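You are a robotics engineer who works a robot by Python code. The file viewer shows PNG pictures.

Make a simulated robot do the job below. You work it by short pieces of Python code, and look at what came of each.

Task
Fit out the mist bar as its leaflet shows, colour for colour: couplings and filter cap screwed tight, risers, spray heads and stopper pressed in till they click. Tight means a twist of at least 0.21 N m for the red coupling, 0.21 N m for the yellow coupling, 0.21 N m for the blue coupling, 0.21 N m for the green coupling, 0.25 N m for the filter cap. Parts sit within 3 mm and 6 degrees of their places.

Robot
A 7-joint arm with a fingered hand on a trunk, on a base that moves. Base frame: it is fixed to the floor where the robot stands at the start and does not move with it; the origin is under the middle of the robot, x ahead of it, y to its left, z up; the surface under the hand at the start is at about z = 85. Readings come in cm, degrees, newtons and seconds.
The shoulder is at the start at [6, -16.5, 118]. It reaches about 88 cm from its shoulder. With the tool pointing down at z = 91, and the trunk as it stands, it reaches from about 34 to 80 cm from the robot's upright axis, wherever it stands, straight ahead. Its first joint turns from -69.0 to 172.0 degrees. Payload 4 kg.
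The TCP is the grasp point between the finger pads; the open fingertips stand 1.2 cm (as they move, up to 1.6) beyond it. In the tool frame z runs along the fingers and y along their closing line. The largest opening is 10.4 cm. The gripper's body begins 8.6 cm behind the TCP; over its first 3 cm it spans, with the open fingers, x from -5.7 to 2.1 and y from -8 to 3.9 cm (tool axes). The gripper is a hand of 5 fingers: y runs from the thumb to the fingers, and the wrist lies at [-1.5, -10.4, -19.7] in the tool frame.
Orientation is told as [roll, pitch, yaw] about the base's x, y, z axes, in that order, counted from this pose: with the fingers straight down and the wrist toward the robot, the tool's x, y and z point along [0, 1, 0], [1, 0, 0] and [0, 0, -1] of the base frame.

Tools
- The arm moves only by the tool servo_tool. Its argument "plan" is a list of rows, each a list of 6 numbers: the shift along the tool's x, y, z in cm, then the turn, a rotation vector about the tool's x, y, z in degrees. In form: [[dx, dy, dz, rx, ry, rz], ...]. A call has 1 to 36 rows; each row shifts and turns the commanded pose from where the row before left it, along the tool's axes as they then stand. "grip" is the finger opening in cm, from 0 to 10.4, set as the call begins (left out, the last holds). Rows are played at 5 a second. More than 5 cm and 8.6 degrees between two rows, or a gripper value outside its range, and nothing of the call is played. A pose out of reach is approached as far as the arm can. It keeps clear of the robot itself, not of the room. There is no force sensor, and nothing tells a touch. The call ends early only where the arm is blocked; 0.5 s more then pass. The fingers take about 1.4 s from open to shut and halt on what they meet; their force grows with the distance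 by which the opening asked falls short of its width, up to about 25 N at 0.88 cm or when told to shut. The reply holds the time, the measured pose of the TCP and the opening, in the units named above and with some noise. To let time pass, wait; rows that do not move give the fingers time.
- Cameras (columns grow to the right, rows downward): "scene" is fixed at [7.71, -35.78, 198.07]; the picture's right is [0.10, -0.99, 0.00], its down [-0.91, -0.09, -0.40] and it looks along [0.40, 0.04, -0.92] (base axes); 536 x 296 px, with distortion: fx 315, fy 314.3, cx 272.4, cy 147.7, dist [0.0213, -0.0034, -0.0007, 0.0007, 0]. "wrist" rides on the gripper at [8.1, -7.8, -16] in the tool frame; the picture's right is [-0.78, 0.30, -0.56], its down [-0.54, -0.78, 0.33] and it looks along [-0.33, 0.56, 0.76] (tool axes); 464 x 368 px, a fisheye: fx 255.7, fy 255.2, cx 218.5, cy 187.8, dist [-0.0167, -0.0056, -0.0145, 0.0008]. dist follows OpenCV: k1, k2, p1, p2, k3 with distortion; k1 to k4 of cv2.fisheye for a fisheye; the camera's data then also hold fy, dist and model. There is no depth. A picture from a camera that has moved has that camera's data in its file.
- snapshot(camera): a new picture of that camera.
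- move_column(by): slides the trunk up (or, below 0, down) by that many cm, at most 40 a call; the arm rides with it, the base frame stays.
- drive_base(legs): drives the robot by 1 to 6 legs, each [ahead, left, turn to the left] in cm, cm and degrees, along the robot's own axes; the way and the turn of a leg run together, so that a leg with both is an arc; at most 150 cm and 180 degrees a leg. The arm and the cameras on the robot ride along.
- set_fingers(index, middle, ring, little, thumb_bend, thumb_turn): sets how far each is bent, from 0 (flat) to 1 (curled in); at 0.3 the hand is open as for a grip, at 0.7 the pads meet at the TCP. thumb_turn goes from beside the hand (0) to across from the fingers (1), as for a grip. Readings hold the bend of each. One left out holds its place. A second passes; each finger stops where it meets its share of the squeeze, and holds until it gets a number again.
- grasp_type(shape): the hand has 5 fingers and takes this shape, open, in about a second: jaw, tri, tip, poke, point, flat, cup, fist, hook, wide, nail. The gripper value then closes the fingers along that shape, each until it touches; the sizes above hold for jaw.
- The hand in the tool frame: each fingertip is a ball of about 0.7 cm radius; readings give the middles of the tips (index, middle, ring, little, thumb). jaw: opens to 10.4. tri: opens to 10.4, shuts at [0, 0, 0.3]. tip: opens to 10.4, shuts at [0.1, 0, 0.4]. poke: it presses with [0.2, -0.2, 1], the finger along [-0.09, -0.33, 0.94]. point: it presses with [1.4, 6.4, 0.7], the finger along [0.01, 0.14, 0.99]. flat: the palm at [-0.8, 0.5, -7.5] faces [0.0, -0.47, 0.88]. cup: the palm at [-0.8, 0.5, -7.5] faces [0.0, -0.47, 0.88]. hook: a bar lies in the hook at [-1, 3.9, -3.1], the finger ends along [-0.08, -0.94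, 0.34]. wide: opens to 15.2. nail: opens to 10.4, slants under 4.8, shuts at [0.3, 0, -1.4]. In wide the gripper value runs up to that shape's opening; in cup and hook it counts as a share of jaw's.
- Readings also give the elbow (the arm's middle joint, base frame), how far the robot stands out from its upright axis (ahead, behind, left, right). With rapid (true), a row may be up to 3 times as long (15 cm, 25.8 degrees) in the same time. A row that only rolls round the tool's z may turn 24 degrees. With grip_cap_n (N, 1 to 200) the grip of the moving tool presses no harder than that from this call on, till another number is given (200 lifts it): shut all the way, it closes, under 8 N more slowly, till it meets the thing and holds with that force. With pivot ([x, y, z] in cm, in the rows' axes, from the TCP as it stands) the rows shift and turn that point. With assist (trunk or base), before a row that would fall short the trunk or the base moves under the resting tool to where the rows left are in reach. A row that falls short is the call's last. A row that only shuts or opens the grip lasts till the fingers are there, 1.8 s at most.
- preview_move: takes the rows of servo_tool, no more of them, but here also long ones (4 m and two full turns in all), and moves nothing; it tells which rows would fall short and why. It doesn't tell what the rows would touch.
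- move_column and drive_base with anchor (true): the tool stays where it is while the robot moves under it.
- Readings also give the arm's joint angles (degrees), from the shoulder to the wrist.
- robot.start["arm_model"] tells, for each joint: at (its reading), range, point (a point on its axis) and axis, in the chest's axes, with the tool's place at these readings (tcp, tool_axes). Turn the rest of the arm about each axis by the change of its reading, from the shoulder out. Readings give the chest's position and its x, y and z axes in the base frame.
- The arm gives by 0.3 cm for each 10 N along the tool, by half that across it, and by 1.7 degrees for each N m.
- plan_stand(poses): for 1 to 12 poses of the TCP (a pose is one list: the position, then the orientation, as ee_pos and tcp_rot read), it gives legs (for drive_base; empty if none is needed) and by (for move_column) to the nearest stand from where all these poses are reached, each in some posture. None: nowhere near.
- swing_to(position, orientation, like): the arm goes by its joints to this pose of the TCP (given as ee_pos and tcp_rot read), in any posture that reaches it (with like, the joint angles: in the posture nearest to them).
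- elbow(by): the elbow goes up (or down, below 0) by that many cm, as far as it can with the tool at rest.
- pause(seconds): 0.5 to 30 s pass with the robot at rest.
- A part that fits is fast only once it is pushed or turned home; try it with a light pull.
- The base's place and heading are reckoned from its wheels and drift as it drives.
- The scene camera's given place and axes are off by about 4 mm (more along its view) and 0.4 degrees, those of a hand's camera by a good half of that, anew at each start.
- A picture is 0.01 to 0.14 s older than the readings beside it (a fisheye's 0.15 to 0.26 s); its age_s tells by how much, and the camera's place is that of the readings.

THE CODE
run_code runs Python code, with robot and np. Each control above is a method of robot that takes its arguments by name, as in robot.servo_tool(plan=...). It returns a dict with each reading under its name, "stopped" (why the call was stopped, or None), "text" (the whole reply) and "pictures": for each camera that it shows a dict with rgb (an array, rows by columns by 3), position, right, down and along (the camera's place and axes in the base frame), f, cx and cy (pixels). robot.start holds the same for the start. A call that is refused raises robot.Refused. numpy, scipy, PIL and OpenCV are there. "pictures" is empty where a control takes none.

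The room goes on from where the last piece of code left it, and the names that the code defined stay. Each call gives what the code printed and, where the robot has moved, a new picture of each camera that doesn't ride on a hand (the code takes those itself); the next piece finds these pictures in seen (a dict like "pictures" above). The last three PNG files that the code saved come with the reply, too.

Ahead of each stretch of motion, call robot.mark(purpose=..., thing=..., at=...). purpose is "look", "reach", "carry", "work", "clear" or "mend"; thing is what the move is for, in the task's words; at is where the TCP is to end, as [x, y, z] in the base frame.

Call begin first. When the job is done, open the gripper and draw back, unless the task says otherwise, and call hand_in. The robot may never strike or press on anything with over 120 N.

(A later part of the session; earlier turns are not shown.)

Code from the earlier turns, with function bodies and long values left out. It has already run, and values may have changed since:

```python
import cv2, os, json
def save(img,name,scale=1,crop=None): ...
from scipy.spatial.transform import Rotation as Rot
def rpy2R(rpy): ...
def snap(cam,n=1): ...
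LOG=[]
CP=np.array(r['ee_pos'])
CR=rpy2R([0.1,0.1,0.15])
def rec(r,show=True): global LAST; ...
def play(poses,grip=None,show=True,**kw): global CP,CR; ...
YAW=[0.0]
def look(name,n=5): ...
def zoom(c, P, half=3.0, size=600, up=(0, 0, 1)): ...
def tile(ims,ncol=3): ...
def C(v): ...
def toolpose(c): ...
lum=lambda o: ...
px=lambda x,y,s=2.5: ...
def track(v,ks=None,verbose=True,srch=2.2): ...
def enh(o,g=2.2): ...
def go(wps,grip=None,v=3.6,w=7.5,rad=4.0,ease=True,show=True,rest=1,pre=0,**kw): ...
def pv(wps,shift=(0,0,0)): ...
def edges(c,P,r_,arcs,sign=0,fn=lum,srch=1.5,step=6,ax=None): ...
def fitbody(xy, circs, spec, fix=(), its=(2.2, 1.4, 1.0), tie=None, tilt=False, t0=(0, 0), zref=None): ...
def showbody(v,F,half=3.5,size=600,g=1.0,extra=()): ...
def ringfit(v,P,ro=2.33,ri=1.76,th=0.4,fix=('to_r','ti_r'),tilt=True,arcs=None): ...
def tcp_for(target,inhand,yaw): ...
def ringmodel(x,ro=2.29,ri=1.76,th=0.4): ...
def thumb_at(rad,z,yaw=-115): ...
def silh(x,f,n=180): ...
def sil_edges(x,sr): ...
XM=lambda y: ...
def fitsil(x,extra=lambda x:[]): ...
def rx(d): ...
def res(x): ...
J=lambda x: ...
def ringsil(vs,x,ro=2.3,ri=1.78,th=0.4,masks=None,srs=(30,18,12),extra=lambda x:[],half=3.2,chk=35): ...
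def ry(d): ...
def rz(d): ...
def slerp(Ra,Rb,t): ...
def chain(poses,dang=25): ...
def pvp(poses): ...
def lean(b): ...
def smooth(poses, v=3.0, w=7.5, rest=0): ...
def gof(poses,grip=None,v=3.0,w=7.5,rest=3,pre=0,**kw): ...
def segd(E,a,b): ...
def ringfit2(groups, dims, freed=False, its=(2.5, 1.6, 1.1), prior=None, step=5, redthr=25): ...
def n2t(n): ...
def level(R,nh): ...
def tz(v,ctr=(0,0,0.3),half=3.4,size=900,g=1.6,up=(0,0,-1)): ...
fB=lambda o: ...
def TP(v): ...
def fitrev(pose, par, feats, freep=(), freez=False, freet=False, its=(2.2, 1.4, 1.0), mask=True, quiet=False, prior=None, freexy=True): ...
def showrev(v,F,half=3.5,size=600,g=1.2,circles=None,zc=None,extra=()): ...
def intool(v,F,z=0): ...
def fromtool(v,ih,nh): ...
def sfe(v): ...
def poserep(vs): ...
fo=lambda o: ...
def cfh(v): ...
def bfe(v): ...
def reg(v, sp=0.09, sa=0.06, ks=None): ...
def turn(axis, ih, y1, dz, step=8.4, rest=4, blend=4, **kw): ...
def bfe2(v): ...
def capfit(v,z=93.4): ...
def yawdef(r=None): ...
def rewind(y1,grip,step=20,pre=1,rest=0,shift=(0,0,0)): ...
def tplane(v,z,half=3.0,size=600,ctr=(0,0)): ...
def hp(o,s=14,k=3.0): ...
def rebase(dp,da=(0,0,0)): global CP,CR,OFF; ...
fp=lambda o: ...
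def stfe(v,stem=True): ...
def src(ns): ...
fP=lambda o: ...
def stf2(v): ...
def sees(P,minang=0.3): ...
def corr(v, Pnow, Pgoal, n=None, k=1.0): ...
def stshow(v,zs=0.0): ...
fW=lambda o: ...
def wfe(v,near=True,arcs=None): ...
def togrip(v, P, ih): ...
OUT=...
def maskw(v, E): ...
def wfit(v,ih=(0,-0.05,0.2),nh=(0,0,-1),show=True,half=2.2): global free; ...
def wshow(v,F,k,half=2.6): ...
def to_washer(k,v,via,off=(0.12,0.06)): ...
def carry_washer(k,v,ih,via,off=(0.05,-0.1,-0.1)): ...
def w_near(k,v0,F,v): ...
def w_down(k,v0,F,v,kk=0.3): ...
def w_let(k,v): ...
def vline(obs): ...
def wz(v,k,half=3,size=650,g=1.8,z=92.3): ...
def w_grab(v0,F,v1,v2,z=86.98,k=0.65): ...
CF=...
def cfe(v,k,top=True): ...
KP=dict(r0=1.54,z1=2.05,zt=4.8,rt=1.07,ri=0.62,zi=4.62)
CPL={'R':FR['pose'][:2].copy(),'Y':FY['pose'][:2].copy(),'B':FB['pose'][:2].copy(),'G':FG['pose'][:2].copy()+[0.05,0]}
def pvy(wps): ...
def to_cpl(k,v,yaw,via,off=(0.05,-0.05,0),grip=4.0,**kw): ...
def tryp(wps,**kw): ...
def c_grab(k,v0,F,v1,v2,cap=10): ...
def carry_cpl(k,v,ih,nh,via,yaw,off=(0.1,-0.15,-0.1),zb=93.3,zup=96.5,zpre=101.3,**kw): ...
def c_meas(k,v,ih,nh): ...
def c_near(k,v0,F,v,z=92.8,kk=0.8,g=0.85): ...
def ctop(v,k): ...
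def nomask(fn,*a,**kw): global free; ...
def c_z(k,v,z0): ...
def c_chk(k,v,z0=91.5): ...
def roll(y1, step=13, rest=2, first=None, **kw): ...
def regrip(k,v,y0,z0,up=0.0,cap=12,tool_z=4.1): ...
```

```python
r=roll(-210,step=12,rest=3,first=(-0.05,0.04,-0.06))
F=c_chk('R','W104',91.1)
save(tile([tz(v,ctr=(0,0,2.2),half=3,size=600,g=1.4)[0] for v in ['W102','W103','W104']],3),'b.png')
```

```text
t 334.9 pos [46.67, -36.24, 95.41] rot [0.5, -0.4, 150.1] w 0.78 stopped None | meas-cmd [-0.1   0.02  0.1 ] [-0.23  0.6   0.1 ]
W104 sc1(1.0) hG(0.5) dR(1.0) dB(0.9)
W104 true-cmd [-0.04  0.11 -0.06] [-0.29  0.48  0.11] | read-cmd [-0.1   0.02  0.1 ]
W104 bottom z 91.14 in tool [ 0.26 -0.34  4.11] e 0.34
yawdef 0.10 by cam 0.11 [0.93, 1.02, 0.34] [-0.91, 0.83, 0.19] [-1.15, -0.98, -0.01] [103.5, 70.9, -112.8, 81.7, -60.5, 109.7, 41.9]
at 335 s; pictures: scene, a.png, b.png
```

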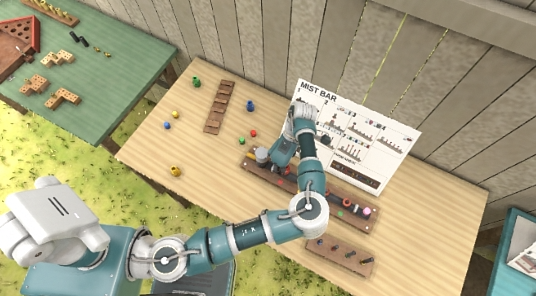

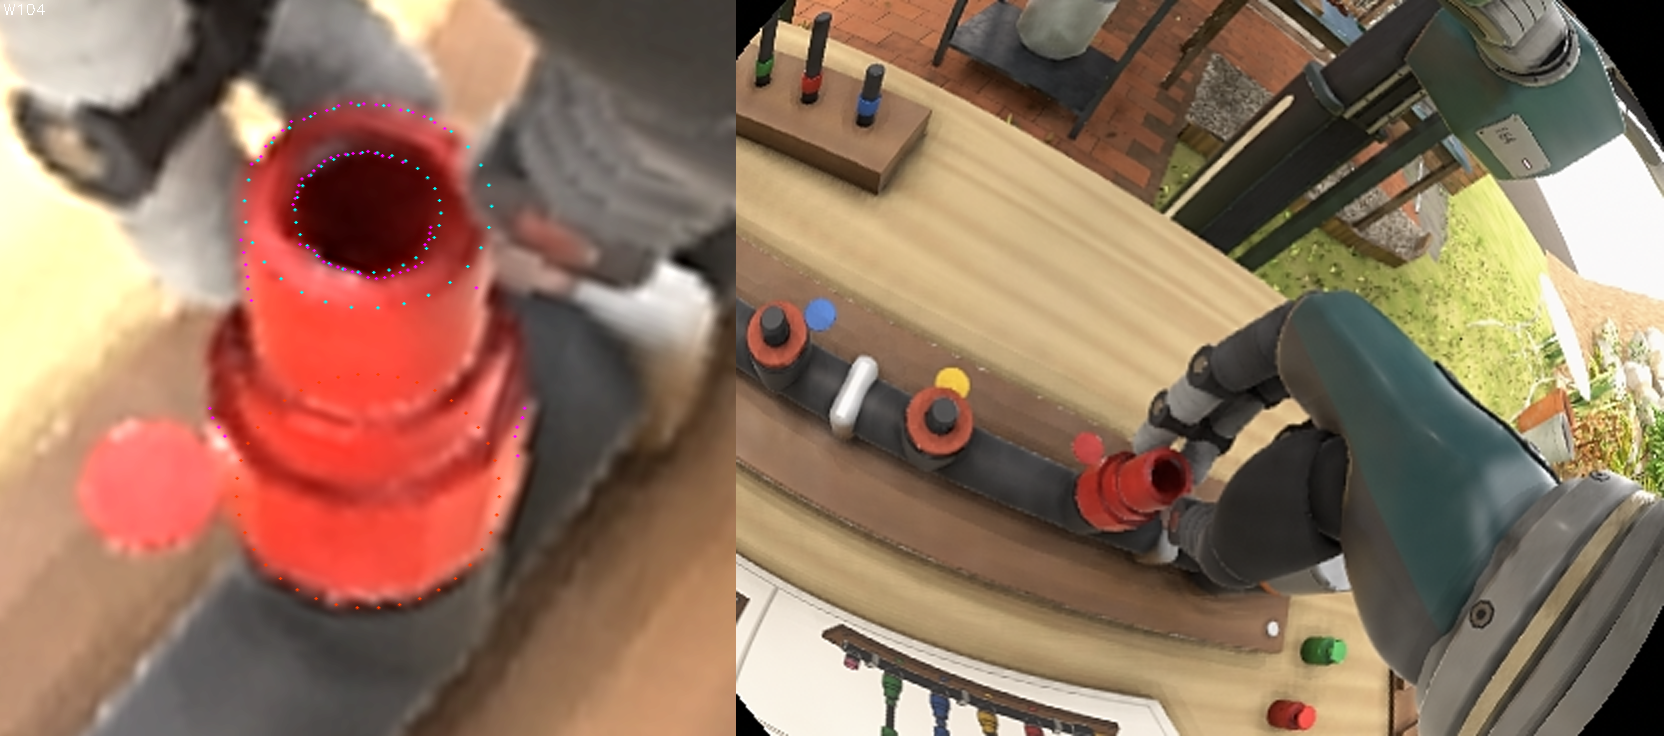

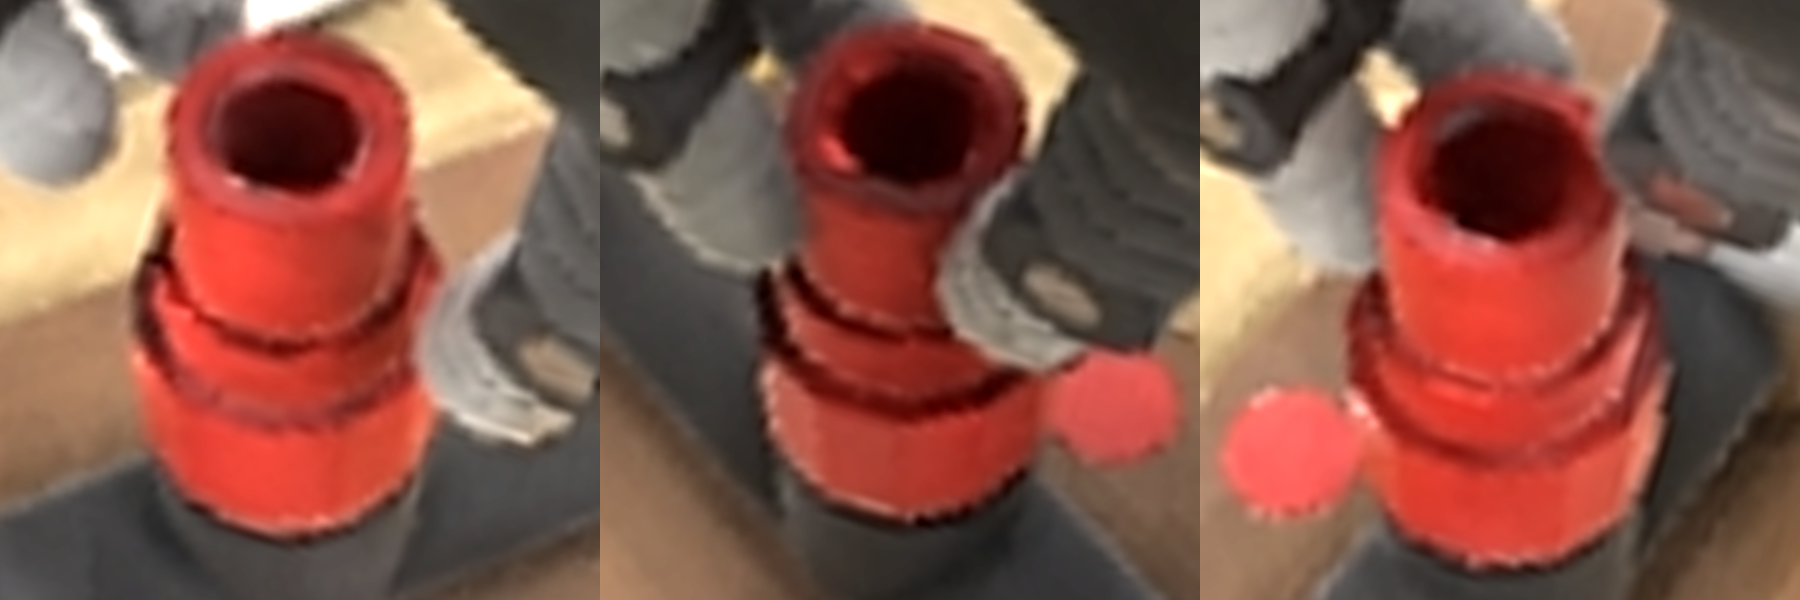

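```python
for L in LOG:
    r_=L['r']
    if 130<r_['t']<146 or r_['t']>322:
        a=np.degrees(Rot.from_matrix(rpy2R(r_['tcp_rot'])@L['CR'].T).as_rotvec())
        print(round(r_['t'],1),r_['width'],[r_['fingertips'][i] for i in (0,1,4)],r_['bend'],np.round(a,2),np.round(L['CR'].T@(np.array(r_['ee_pos'])-L['CP']),2))
print(LAST['text'])
```

```text
131.7 3.95 [[0.97, 2.52, 0.37], [-0.96, 2.44, 0.48], [-0.12, -3.05, 0.27]] [0.56, 0.57, 1.0, 1.0, 0.55, 1.0] [ 0.53  0.09 -0.2 ] [0.25 0.14 0.3 ]
132.2 3.95 [[0.97, 2.52, 0.37], [-0.96, 2.44, 0.48], [-0.12, -3.05, 0.27]] [0.56, 0.57, 1.0, 1.0, 0.55, 1.0] [ 0.53  0.09 -0.2 ] [0.25 0.14 0.3 ]
136.5 6.42 [[0.84, 3.93, 0.45], [-0.84, 3.9, 0.44], [0.0, -3.99, 0.33]] [0.45, 0.45, 0.95, 0.96, 0.45, 1.0] [-0.25  0.14  0.2 ] [0.14 0.19 0.38]
138.2 4.09 [[0.92, 2.75, 0.4], [-0.87, 2.56, 0.43], [0.0, -2.92, 0.27]] [0.55, 0.55, 0.98, 0.99, 0.53, 1.0] [-0.05  0.19 -0.1 ] [0.11 0.15 0.42]
141.1 3.8 [[0.95, 2.51, 0.38], [-0.87, 2.56, 0.43], [-0.11, -2.9, 0.27]] [0.56, 0.56, 1.0, 1.0, 0.56, 1.0] [-0.07 -0.27 -0.1 ] [ 0.16 -0.17  0.35]
143.6 3.37 [[0.95, 2.51, 0.38], [-1.01, 2.15, 0.32], [-1.09, -2.61, 0.16]] [0.56, 0.59, 1.0, 1.0, 0.58, 1.0] [-0.3   0.28  1.4 ] [-0.61 -0.03  0.3 ]
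145.4 6.67 [[0.88, 3.94, 0.39], [-0.91, 4.01, 0.4], [0.0, -4.22, 0.28]] [0.45, 0.45, 0.95, 0.96, 0.44, 1.0] [0.15 0.26 0.2 ] [-0.   -0.11  0.4 ]
323.1 1.32 [[0.96, 1.21, 0.46], [-0.76, 1.32, 0.39], [-0.02, -1.49, 0.16]] [0.66, 0.65, 1.0, 1.0, 0.63, 1.0] [-0.06 -0.13 -0.3 ] [-0.24 -0.18 -0.04]
328.4 3.49 [[0.88, 2.41, 0.4], [-0.8, 2.44, 0.35], [0.06, -2.51, 0.32]] [0.57, 0.57, 0.95, 0.96, 0.56, 1.0] [-0.3 -0.3 -0.1] [-0.3  -0.27 -0.03]
329.5 1.65 [[0.99, 1.39, 0.55], [-0.88, 1.63, 0.41], [0.01, -1.71, 0.36]] [0.63, 0.63, 0.95, 0.96, 0.63, 1.0] [-0.2 -0.3 -0.2] [-0.18 -0.08  0.13]
332.2 1.26 [[0.98, 1.02, 0.44], [-1.0, 1.35, 0.42], [-0.1, -1.48, 0.16]] [0.68, 0.65, 1.0, 1.0, 0.64, 1.0] [-0.34 -0.11 -0.2 ] [ 0.17  0.33 -0.07]
334.9 0.78 [[0.93, 1.02, 0.34], [-0.91, 0.83, 0.19], [-1.15, -0.98, -0.01]] [0.67, 0.71, 1.0, 1.0, 0.65, 1.0] [-0.23  0.6   0.1 ] [ 0.03  0.1  -0.1 ]
t: 334.9
ee_pos: [46.67, -36.24, 95.41]
tcp_rot: [0.5, -0.4, 150.1]
width: 0.78
shape: tri
bend: [0.67, 0.71, 1.0, 1.0, 0.65, 1.0]
fingertips: [[0.93, 1.02, 0.34], [-0.91, 0.83, 0.19], [-2.47, -0.48, -6.44], [-3.7, -0.53, -7.0], [-1.15, -0.98, -0.01]]
joint angles: [103.5, 70.9, -112.8, 81.7, -60.5, 109.7, 41.9]
elbow: [24.87, -43.18, 120.29]
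joints allow a turn about the tool's z of: [130.0, -210.0]
trunk travel left (down, up): [-67.3, 23.7]
robot x, y, heading: [5.89, 5.09, 0.2]
stands out: [55.8, 24.0, 24.0, 54.8]
chest position: [6.3, 4.7, 117.99]
chest axes: [[1.0, 0.0026, -0.0022], [-0.0026, 1.0, 0.0029], [0.0022, -0.0029, 1.0]]
at 335 s; pictures: none, as the robot has not moved
```

```python
rewind(-15,4.4,step=22,pre=4,rest=0,shift=(0,0,0))
r=gof([(CP+[0.02,0.03,-2.75],CR)],v=1.0,rest=3)
v='W105'; c=look(v,4); track(v,srch=3); reg(v); poserep([v]); F=c_z('R',v,91.1); print(yawdef(),r['fingertips'])
save(np.hstack([showrev(v,F,4.2,736,1.6,zc=2,extra=[(np.r_[OUT['R'],90.6],1.42)]),cv2.resize(c['rgb'],None,fx=2,fy=2,interpolation=cv2.INTER_CUBIC)]),'a.png')
```

```text
t 338.9 pos [46.64, -36.54, 95.26] rot [-0.1, -0.1, -15.4] w 4.53 stopped None | meas-cmd [-0.13 -0.28 -0.05] [-0.12 -0.07 -0.4 ]
t 340.4 pos [46.64, -36.47, 92.69] rot [-0.1, -0.1, -15.4] w 4.53 stopped None | meas-cmd [-0.15 -0.24  0.13] [-0.12 -0.07 -0.4 ]
W105 sc1(1.0) sc2(1.2) hG(0.5) hR(0.5) dR(2.2) dY(2.3) dB(2.2) dG(1.9)
W105 true-cmd [-0.05 -0.18 -0.01] [-0.12 -0.08 -0.32] | read-cmd [-0.15 -0.24  0.13]
W105 bottom z 91.18 in tool [-0.11  0.15  1.36] e 0.17
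-0.40008706338409644 [[0.85, 2.91, 0.41], [-0.81, 3.05, 0.36], [-2.45, -0.7, -5.5], [-3.52, -0.89, -6.21], [-0.02, -2.99, 0.21]]
at 340 s; pictures: scene, a.png
```

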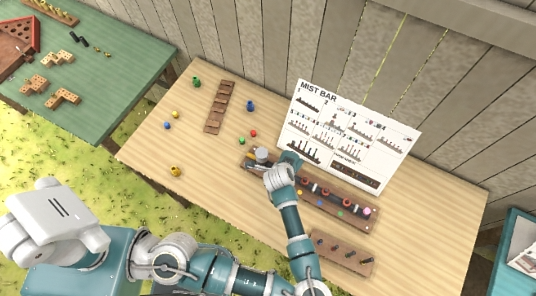

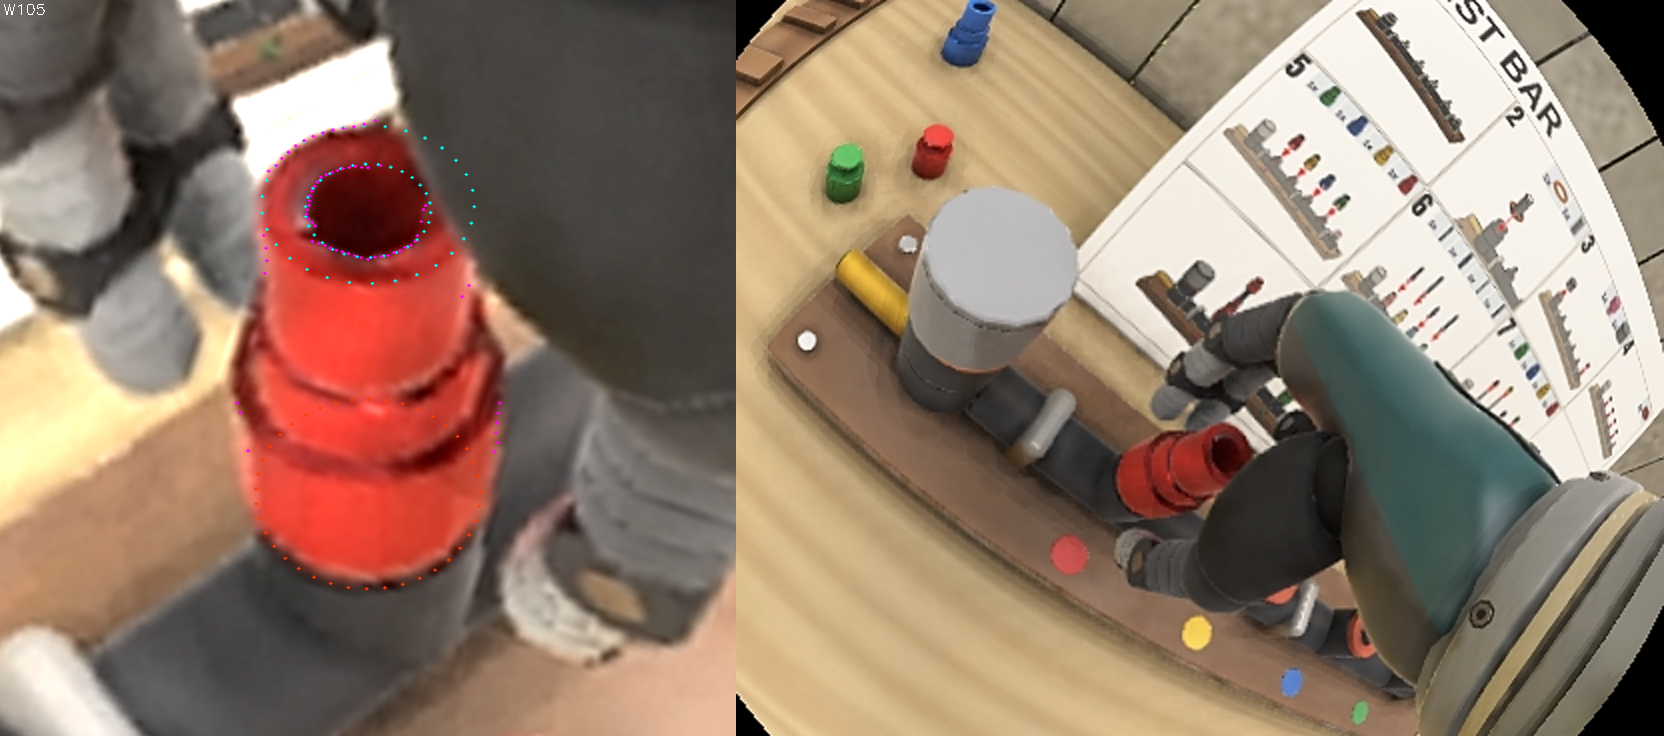

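```python
def tq(tag=''):
    r=LAST; a=np.degrees(Rot.from_matrix(rpy2R(r['tcp_rot'])@CR.T).as_rotvec()); c=snap('wrist',1); p,R=toolpose(c)
    ac=np.degrees(Rot.from_matrix(R@CR.T).as_rotvec())
    print(tag,'yaw %.0f def %.2f cam %.2f'%(YAW[0],a[2],ac[2]),'tool off',np.round(CR.T@(np.array(r['ee_pos'])-CP),2),'w',r['width'],[r['fingertips'][i] for i in (0,1,4)]); return a[2]
d=CR@np.array([-0.09,0.08,0]); r=play([(CP+d,CR)]*3,grip=0,grip_cap_n=16,show=False); tq('grip'); c=look('W106',3)
r=roll(YAW[0]-15,step=8,rest=2,show=False); tq(); c=look('W107',3)
save(tile([tz(v,ctr=(0,0,0),half=3.2,size=700,g=1.4)[0] for v in ['W106','W107']],2),'a.png')
```

```text
grip yaw -15 def -0.40 cam -0.38 tool off [-0.31 -0.08 -0.05] w 2.51 [[0.96, 2.12, 0.41], [-0.93, 2.08, 0.42], [0.0, -2.08, 0.26]]
 yaw -30 def -0.10 cam -0.09 tool off [-0.09 -0.08  0.05] w 2.29 [[0.98, 1.69, 0.4], [-0.9, 1.96, 0.42], [-0.3, -1.85, 0.16]]
at 343 s; pictures: scene, a.png
```

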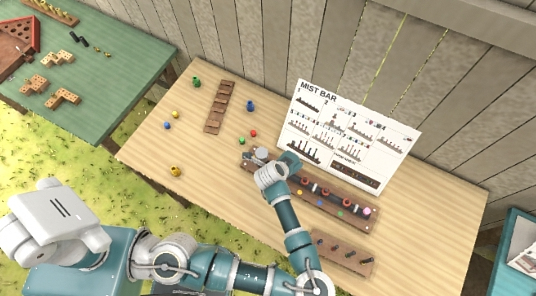

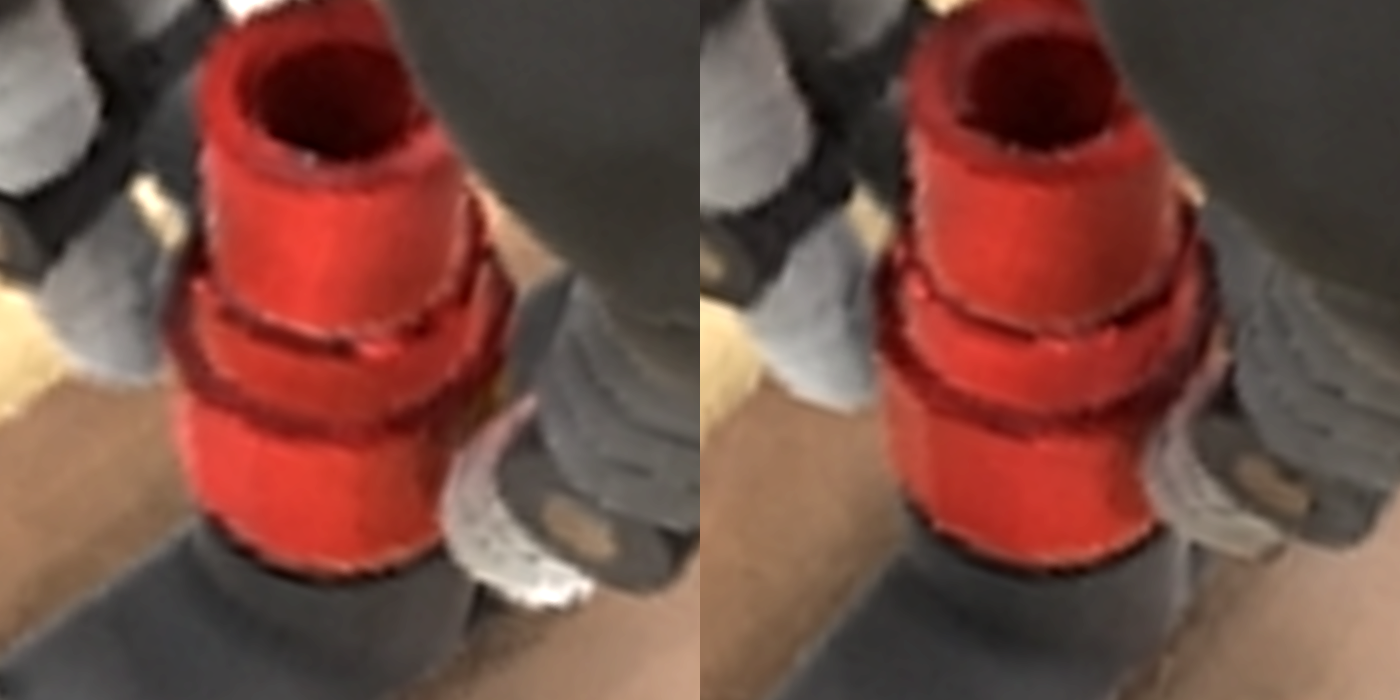

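```python
r=roll(YAW[0]-14,step=8,rest=2,show=False); tq(); c=look('W108',3)
save(tile([tz(v,ctr=(0,0,0),half=3.2,size=650,g=1.4)[0] for v in ['W106','W107','W108']],3),'a.png')
```

```text
yaw -44 def 0.50 cam 0.51 tool off [-0.07 -0.05  0.02] w 2.14 [[1.04, 1.63, 0.44], [-0.9, 1.96, 0.42], [-0.54, -1.95, 0.24]]
at 344 s; pictures: scene, a.png
```

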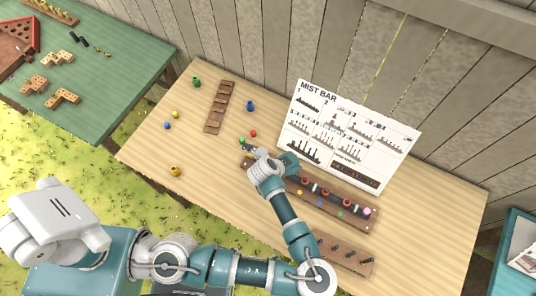

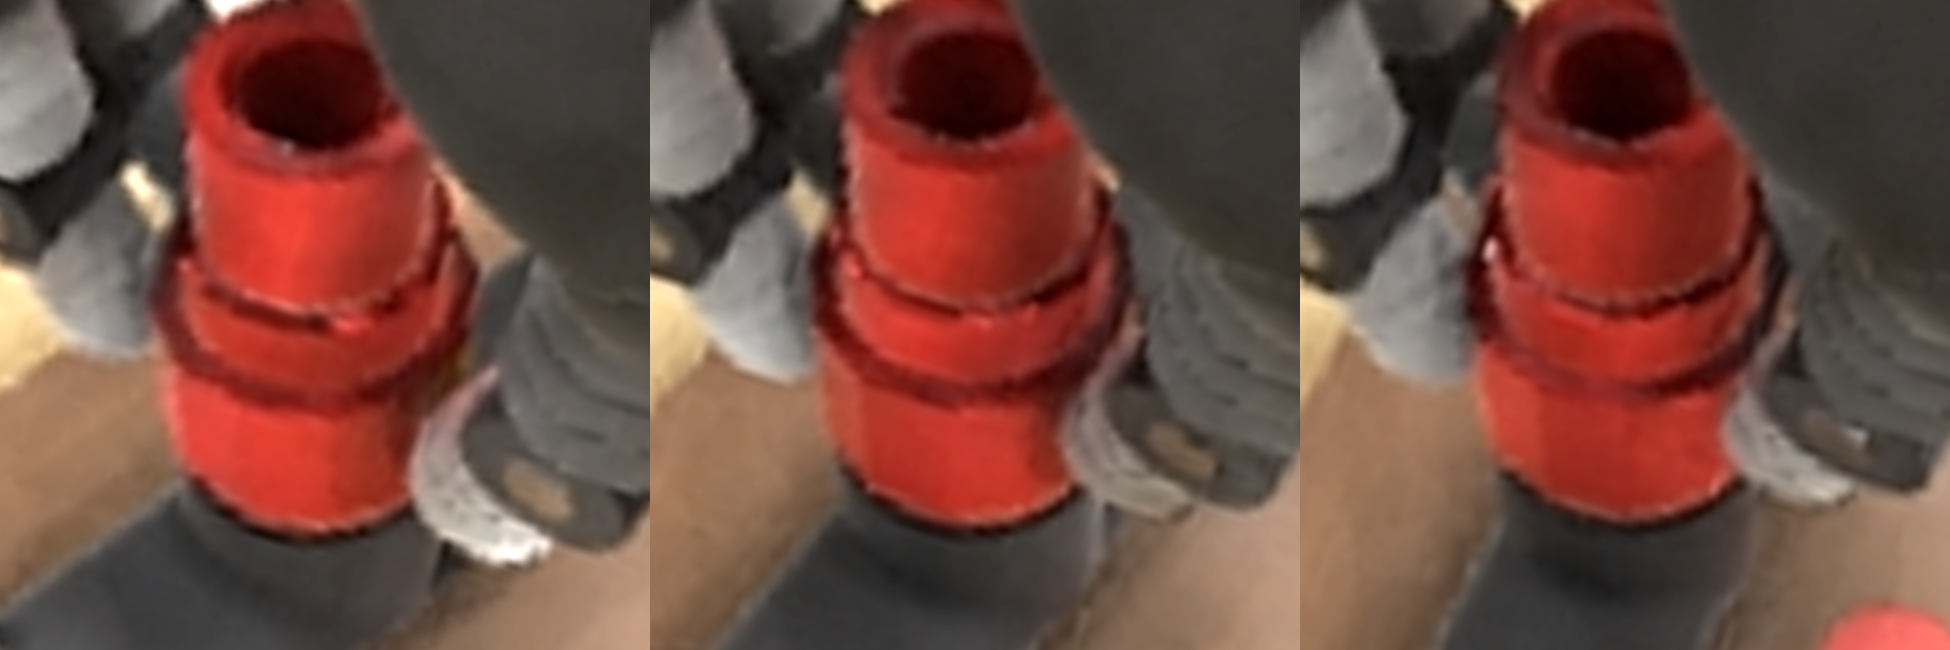

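```python
r=roll(YAW[0]-7,step=8,rest=2,show=False); tq(); c=look('W109',3)
robot.mark(purpose='clear',thing='red coupling',at=[46.86,-36.56,99])
r=play([(CP.copy(),CR)]*4,grip=4.3,show=False); tq('open'); c=look('W110',3); v='W110'; track(v,srch=3); reg(v); poserep([v]); F=c_z('R',v,91.1)
save(tile([tz(v,ctr=(0,0,0),half=3.2,size=650,g=1.4)[0] for v in ['W108','W109','W110']],3),'a.png')
```

```text
yaw -51 def 0.60 cam 0.60 tool off [ 0.01  0.09 -0.04] w 2.14 [[0.97, 1.74, 0.32], [-0.9, 1.96, 0.42], [-0.54, -1.95, 0.24]]
open yaw -51 def -0.50 cam -0.34 tool off [-0.19 -0.03 -0.12] w 4.33 [[0.88, 2.87, 0.5], [-0.98, 2.81, 0.38], [-0.12, -2.94, 0.32]]
W110 sc1(0.3) sc2(0.2) dR(0.9)
W110 true-cmd [-0.08 -0.21 -0.02] [-0.11 -0.12 -0.35] | read-cmd [-0.17 -0.1   0.12]
W110 bottom z 91.23 in tool [0.07 0.07 1.31] e 0.29
at 347 s; pictures: scene, a.png
```

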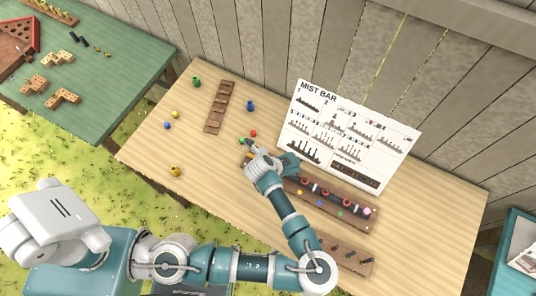

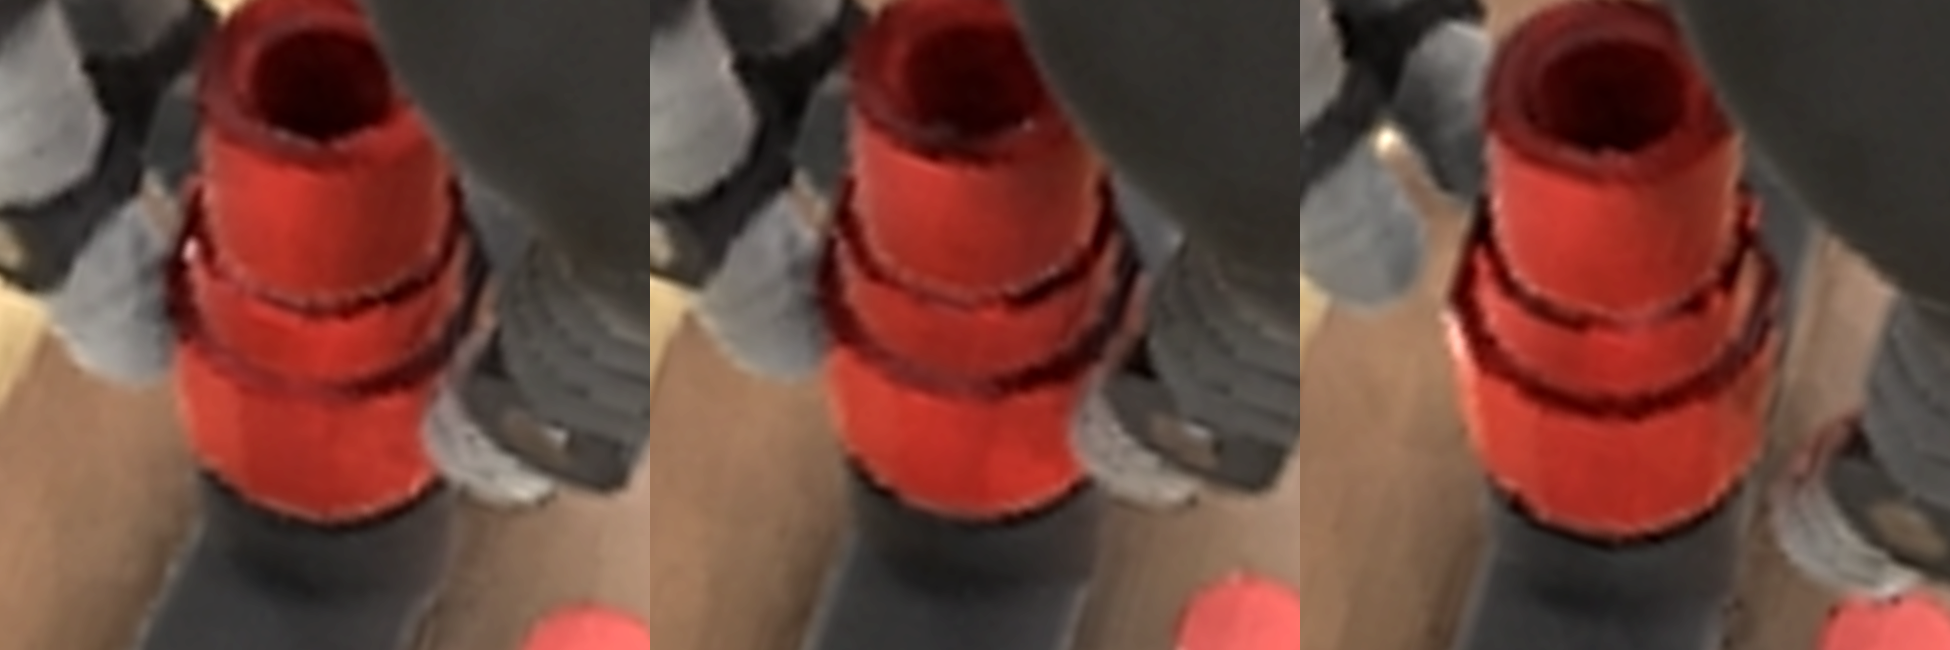

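```python
rebase((0,0,0),(0,0,-0.3)); YAW[0]-=0.3
w=CPL['Y']; s=CP.copy()
print(tryp([((s[0],s[1],100.5),YAW[0]),((46,-20,101),-62),((w[0]+0.15,w[1]-1.5,97),-60),((w[0],w[1],91.8),-60)]))
F=to_cpl('Y','W111',-60,[101.0,((46.3,-20,101.3),-62)],off=(-0.05,-0.17,0))
```

```text
('every row is in reach', 14)
t 350.8 pos [43.52, 4.0, 91.69] rot [0.1, 0.1, -60.0] w 3.93 stopped None | meas-cmd [-0.23 -0.11 -0.11] [ 0.14 -0.04 -0.  ]
W111 hY(0.3) hB(0.7) sc1(0.7) sc2(0.5) hR(0.5)
W111 true-cmd [-0.18 -0.15 -0.08] [ 0.13 -0.05  0.1 ] | read-cmd [-0.23 -0.11 -0.11]
pose [43.716  3.888 85.   ] [0. 0.] sd [0.01 0.01 0.   0.   0.  ] {} e 0.43 n 92
(array([0.08181137, 0.13674633, 2.86966525]), array([ 0.00198384, -0.00152267, -0.99999687])) [[0.88, 2.69, 0.39], [-0.94, 2.65, 0.37], [-2.52, -0.6, -5.58], [-3.56, -0.79, -6.12], [-0.01, -2.84, 0.31]] [107.5, 8.1, -116.9, 123.2, -93.7, 97.1, -8.2]
at 351 s; pictures: scene, a.png
```

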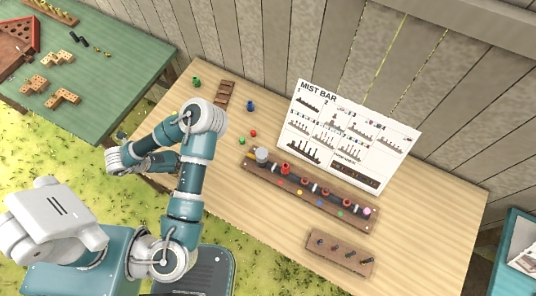

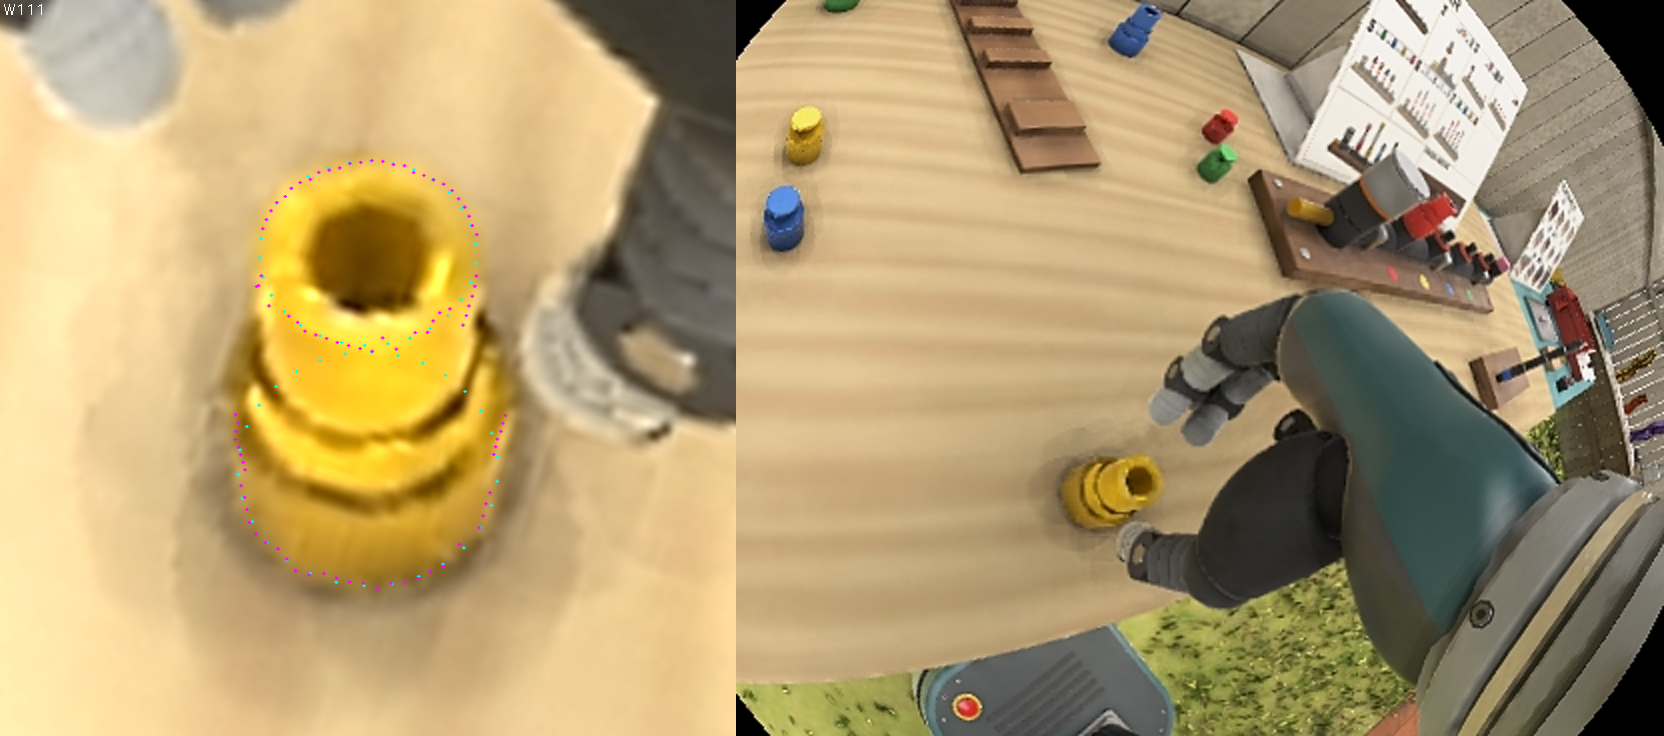

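```python
F=c_grab('Y','W111',F,'W112','W113')
for L in LOG:
    r_=L['r']
    if r_['t'] in (198.2,216.2,264.3,282.4): print(r_['tcp_rot'],r_['joint angles'],r_.get("joints allow a turn about the tool's z of"))
```

```text
t 352.1 pos [43.67, 3.91, 89.12] rot [0.2, 0.0, -60.1] w 3.93 stopped None | meas-cmd [-0.19 -0.16 -0.17] [ 0.1  -0.17 -0.1 ]
W112 hY(0.6) hB(0.4) sc1(0.6) sc2(0.8) hG(0.9)
pose [43.747  3.878 85.   ] [0. 0.] sd [0.01 0.01 0.   0.   0.  ] {} e 0.50 n 91
[0.0021248  0.01366814 0.31986745]
t 354.5 pos [43.66, 3.92, 89.13] rot [0.0, 0.1, -60.0] w 1.30 stopped None | meas-cmd [-0.21 -0.14 -0.16] [ 0.09  0.05 -0.  ]
W113 hY(0.5) hB(0.4) sc1(0.7) hG(0.7)
pose [43.624  3.944 85.   ] [2.9 0.5] sd [0.02 0.02 0.   0.43 0.41] {} e 0.46 n 59
(array([-0.09098912, -0.06044754,  4.14777461]), array([-0.01717537,  0.04689433, -0.99875219])) [-0.15711429  0.12009562  0.3025787 ] [[0.87, 1.28, 0.41], [-0.93, 1.39, 0.4], [-2.53, -0.64, -6.39], [-3.59, -0.68, -6.9], [0.05, -1.61, 0.27]]
[-0.2, -0.1, -22.5] [117.9, 114.6, -115.7, 120.0, -119.8, 63.8, -146.1] [330.0, -10.0]
[0.0, -0.2, -22.6] [120.0, 120.3, -112.3, 110.2, -112.5, 62.9, -163.8] [340.0, 0.0]
[0.2, -0.1, -44.7] [122.9, 120.7, -112.2, 103.4, -123.1, 67.8, -148.5] [330.0, -10.0]
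[0.0, -0.2, -0.2] [130.8, 110.2, -122.0, 122.5, -107.8, 67.0, -163.4] [340.0, 0.0]
at 355 s; pictures: scene, a.png
```

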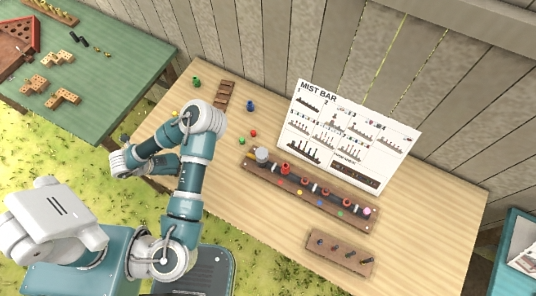

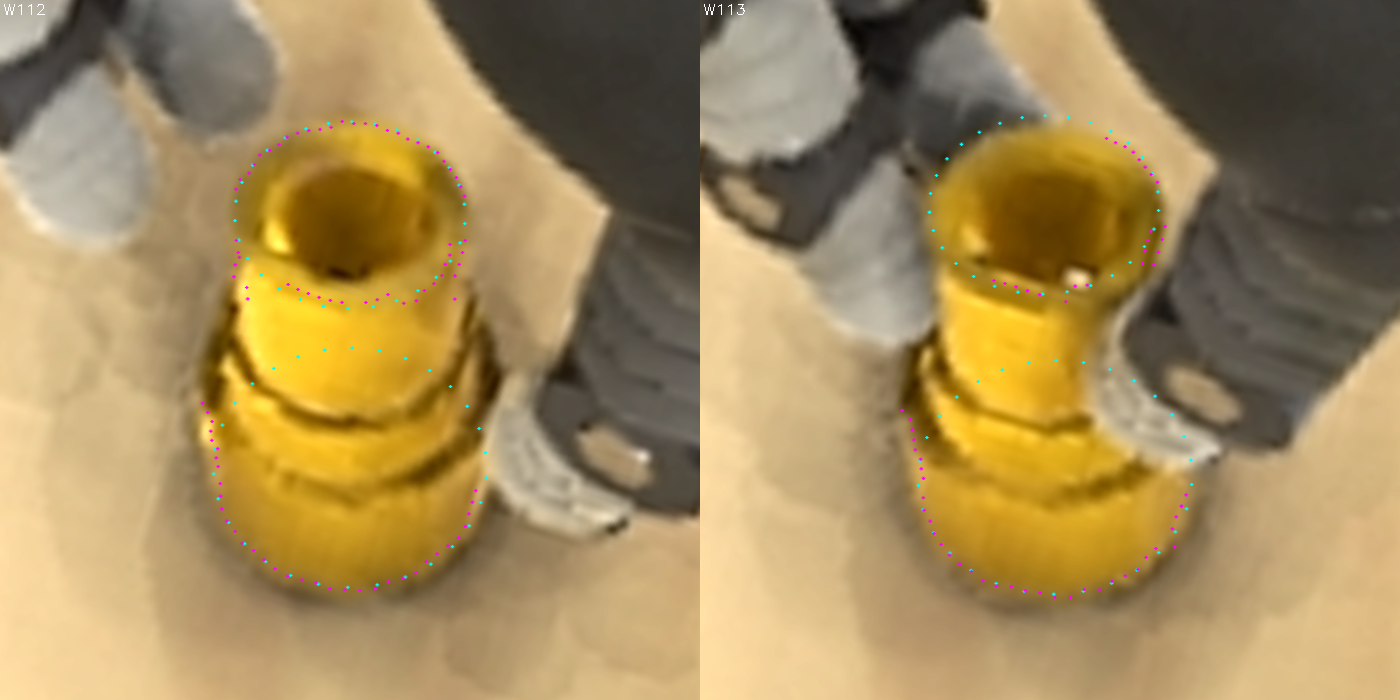

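```python
def c_meas(k,v,ih,nh):
    f=CF[k]; fe=ctop(v,k)+[('c',v,0.0,'r0',[(-75,75)],1,f)]*2+[('s',v,(0.2,0.5),'r0',(-1,1),1,f)]
    F=nomask(fitrev,fromtool(v,ih,nh),KP,fe,freet=True,its=(3,2,1.2)); print(intool(v,F,0),intool(v,F,3.85)[0],'off',np.round(F['pose'][:2]-OUT[k],2))
    a=showrev(v,F,4.0,800,1.5,zc=1.2,extra=[(np.r_[OUT[k],90.6],1.42),(np.r_[OUT[k],92.58],0.5)])
    o,f,_=zoom(C(v),F['pose'][:3]+[0,0,1.2],4.0,800); save(np.hstack([a,enh(o,1.7)]),'a.png'); return F
F=carry_cpl('Y','W114',(-0.07,-0.02,4.15),(0,0.02,-1),[((46,-20,102),-58)],-10,off=(-0.05,-0.2,-0.05),zpre=102.5)
```

```text
t 359.0 pos [43.65, -43.89, 97.66] rot [-0.1, 0.0, -10.0] w 1.29 stopped None | meas-cmd [-0.2  -0.22  0.16] [-0.1   0.02  0.  ]
W114 sc2(1.1) hG(1.0) hR(1.3) cBh(1.5) dR(0.9) dY(0.9) dB(1.1) dG(1.3) sc3(1.7)
W114 true-cmd [-0.23 -0.3   0.13] [-0.05 -0.06  0.28] | read-cmd [-0.2  -0.22  0.16]
[[0.87, 1.28, 0.41], [-0.93, 1.39, 0.4], [-2.47, -0.41, -6.55], [-3.73, -0.5, -7.0], [0.05, -1.61, 0.27]] [132.6, 117.4, -117.1, 117.1, -109.5, 72.4, -167.6] [340.0, 0.0]
pose [ 43.614 -44.126  93.476] [-1.5  0.4] sd [0.01 0.01 0.   0.21 0.23] {} e 0.28 n 140
(array([-0.14868226,  0.01444717,  4.15009881]), array([ 0.02622243,  0.00417283, -0.99964742])) [-0.04772591  0.03051258  0.30145623] off [-0.16 -0.19]
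at 359 s; pictures: scene, a.png
```

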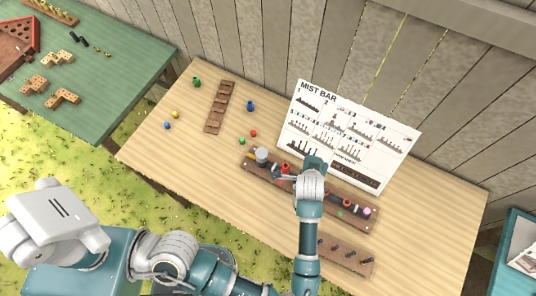

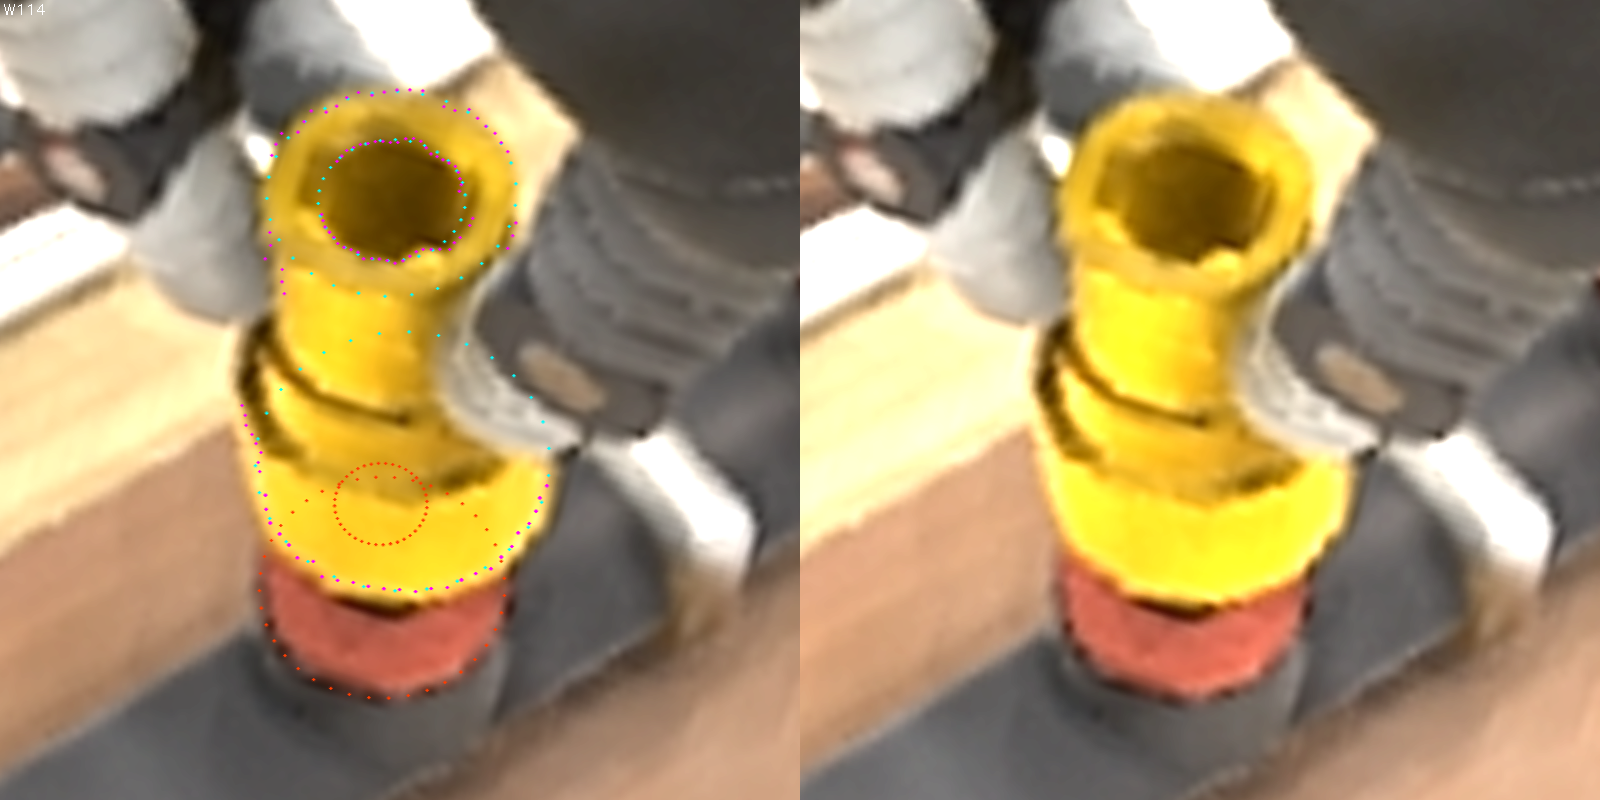

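```python
F['pose'][:2]+=[-0.03,0.04]
F=c_near('Y','W114',F,'W115',kk=0.5)
```

```text
t 360.1 pos [43.74, -43.87, 96.94] rot [0.8, -0.3, -10.0] w 1.29 stopped None | meas-cmd [-0.25 -0.27  0.11] [-0.01 -0.22  0.  ]
W115 hG(0.4) hR(0.5) cBh(0.4) dR(0.4) dY(0.4) dB(0.4) dG(0.5) sc3(0.6)
W115 true-cmd [-0.12 -0.24 -0.  ] [-0.12 -0.25  0.04] | read-cmd [-0.25 -0.27  0.11]
pose [ 43.891 -43.937  92.672] [-0.8 -0.2] sd [0.01 0.01 0.   0.2  0.24] {} e 0.28 n 140
(array([-0.14100227,  0.0128007 ,  4.14991398]), array([ 2.51216975e-02,  8.89708539e-04, -9.99684004e-01])) [-0.04428374  0.01622608  0.30113056] off [0.12 0.  ]
at 360 s; pictures: scene, a.png
```

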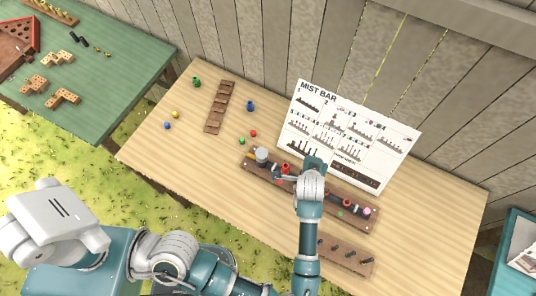

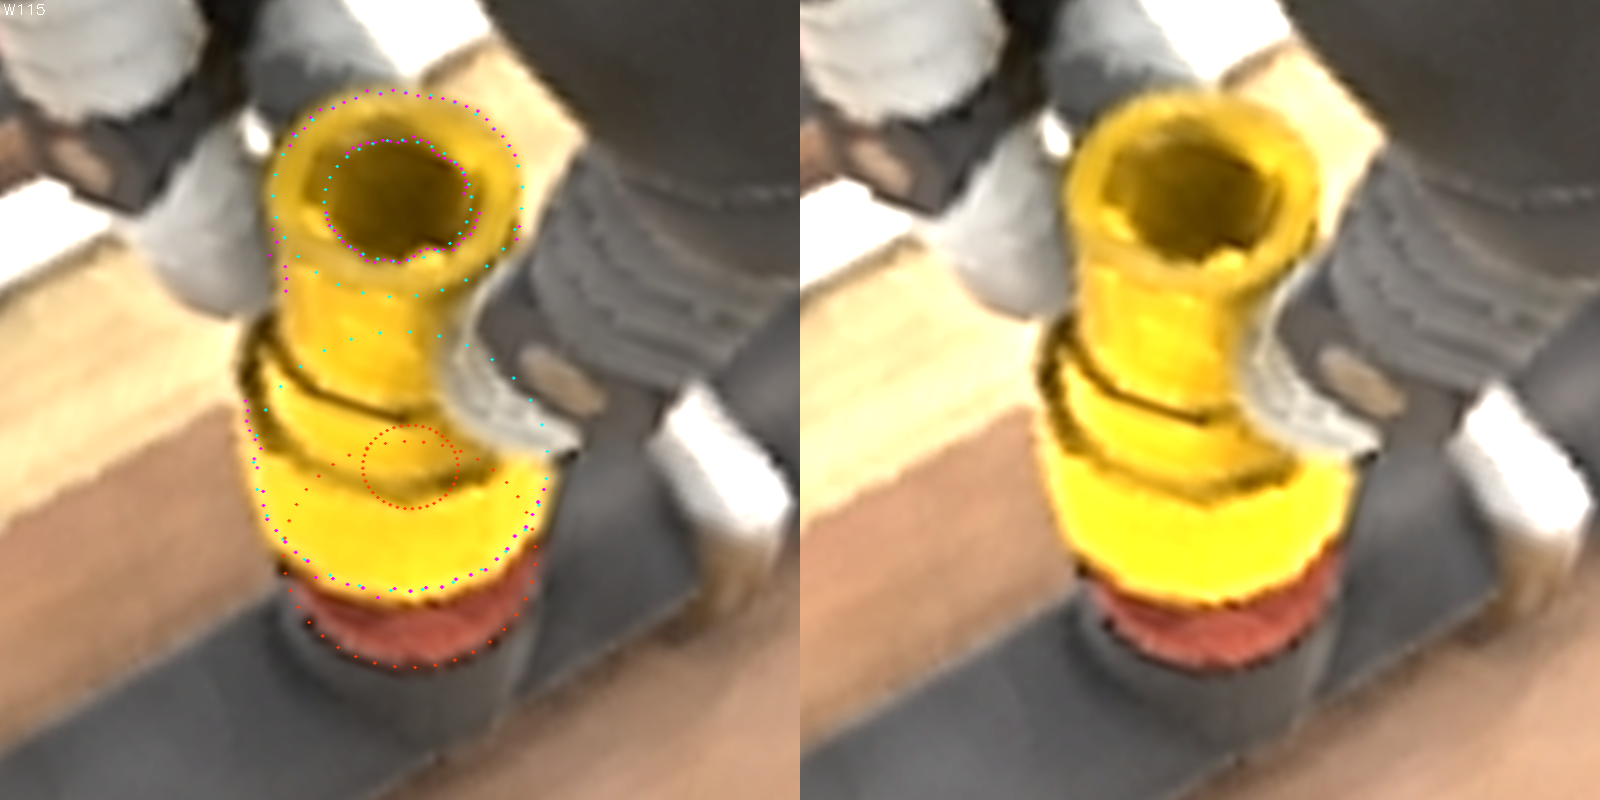

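```python
def c_set(k,v0,F,v,bias=(0,0),pre=0.3):
    e=OUT[k]-F['pose'][:2]-np.array(bias); p1=CP+np.r_[e*0.85,0]; D=F['pose'][2]-91.73+pre
    r=play([(p1+[0,0,-d*D],CR) for d in (0.06,0.25,0.5,0.75,1,1,1,1)])
    return c_chk(k,v,91.73)
F=c_set('Y','W115',F,'W116',(-0.03,0.04))
```

```text
t 361.8 pos [43.71, -43.87, 95.87] rot [0.6, -0.7, -10.0] w 1.28 stopped None | meas-cmd [-0.21 -0.23  0.29] [-0.28 -0.58 -0.  ]
W116 hG(0.4) dR(0.6) dY(0.8) dB(0.8) dG(0.9) sc3(0.9)
W116 true-cmd [-0.08 -0.29  0.14] [-0.2  -0.56 -0.03] | read-cmd [-0.21 -0.23  0.29]
W116 bottom z 91.69 in tool [-0.07 -0.11  4.04] e 0.52
yawdef -0.00 by cam -0.03 [0.87, 1.28, 0.41] [-0.88, 1.3, 0.27] [0.05, -1.61, 0.27] [131.4, 118.2, -119.4, 116.7, -110.4, 68.4, -167.5]
at 362 s; pictures: scene, a.png
```

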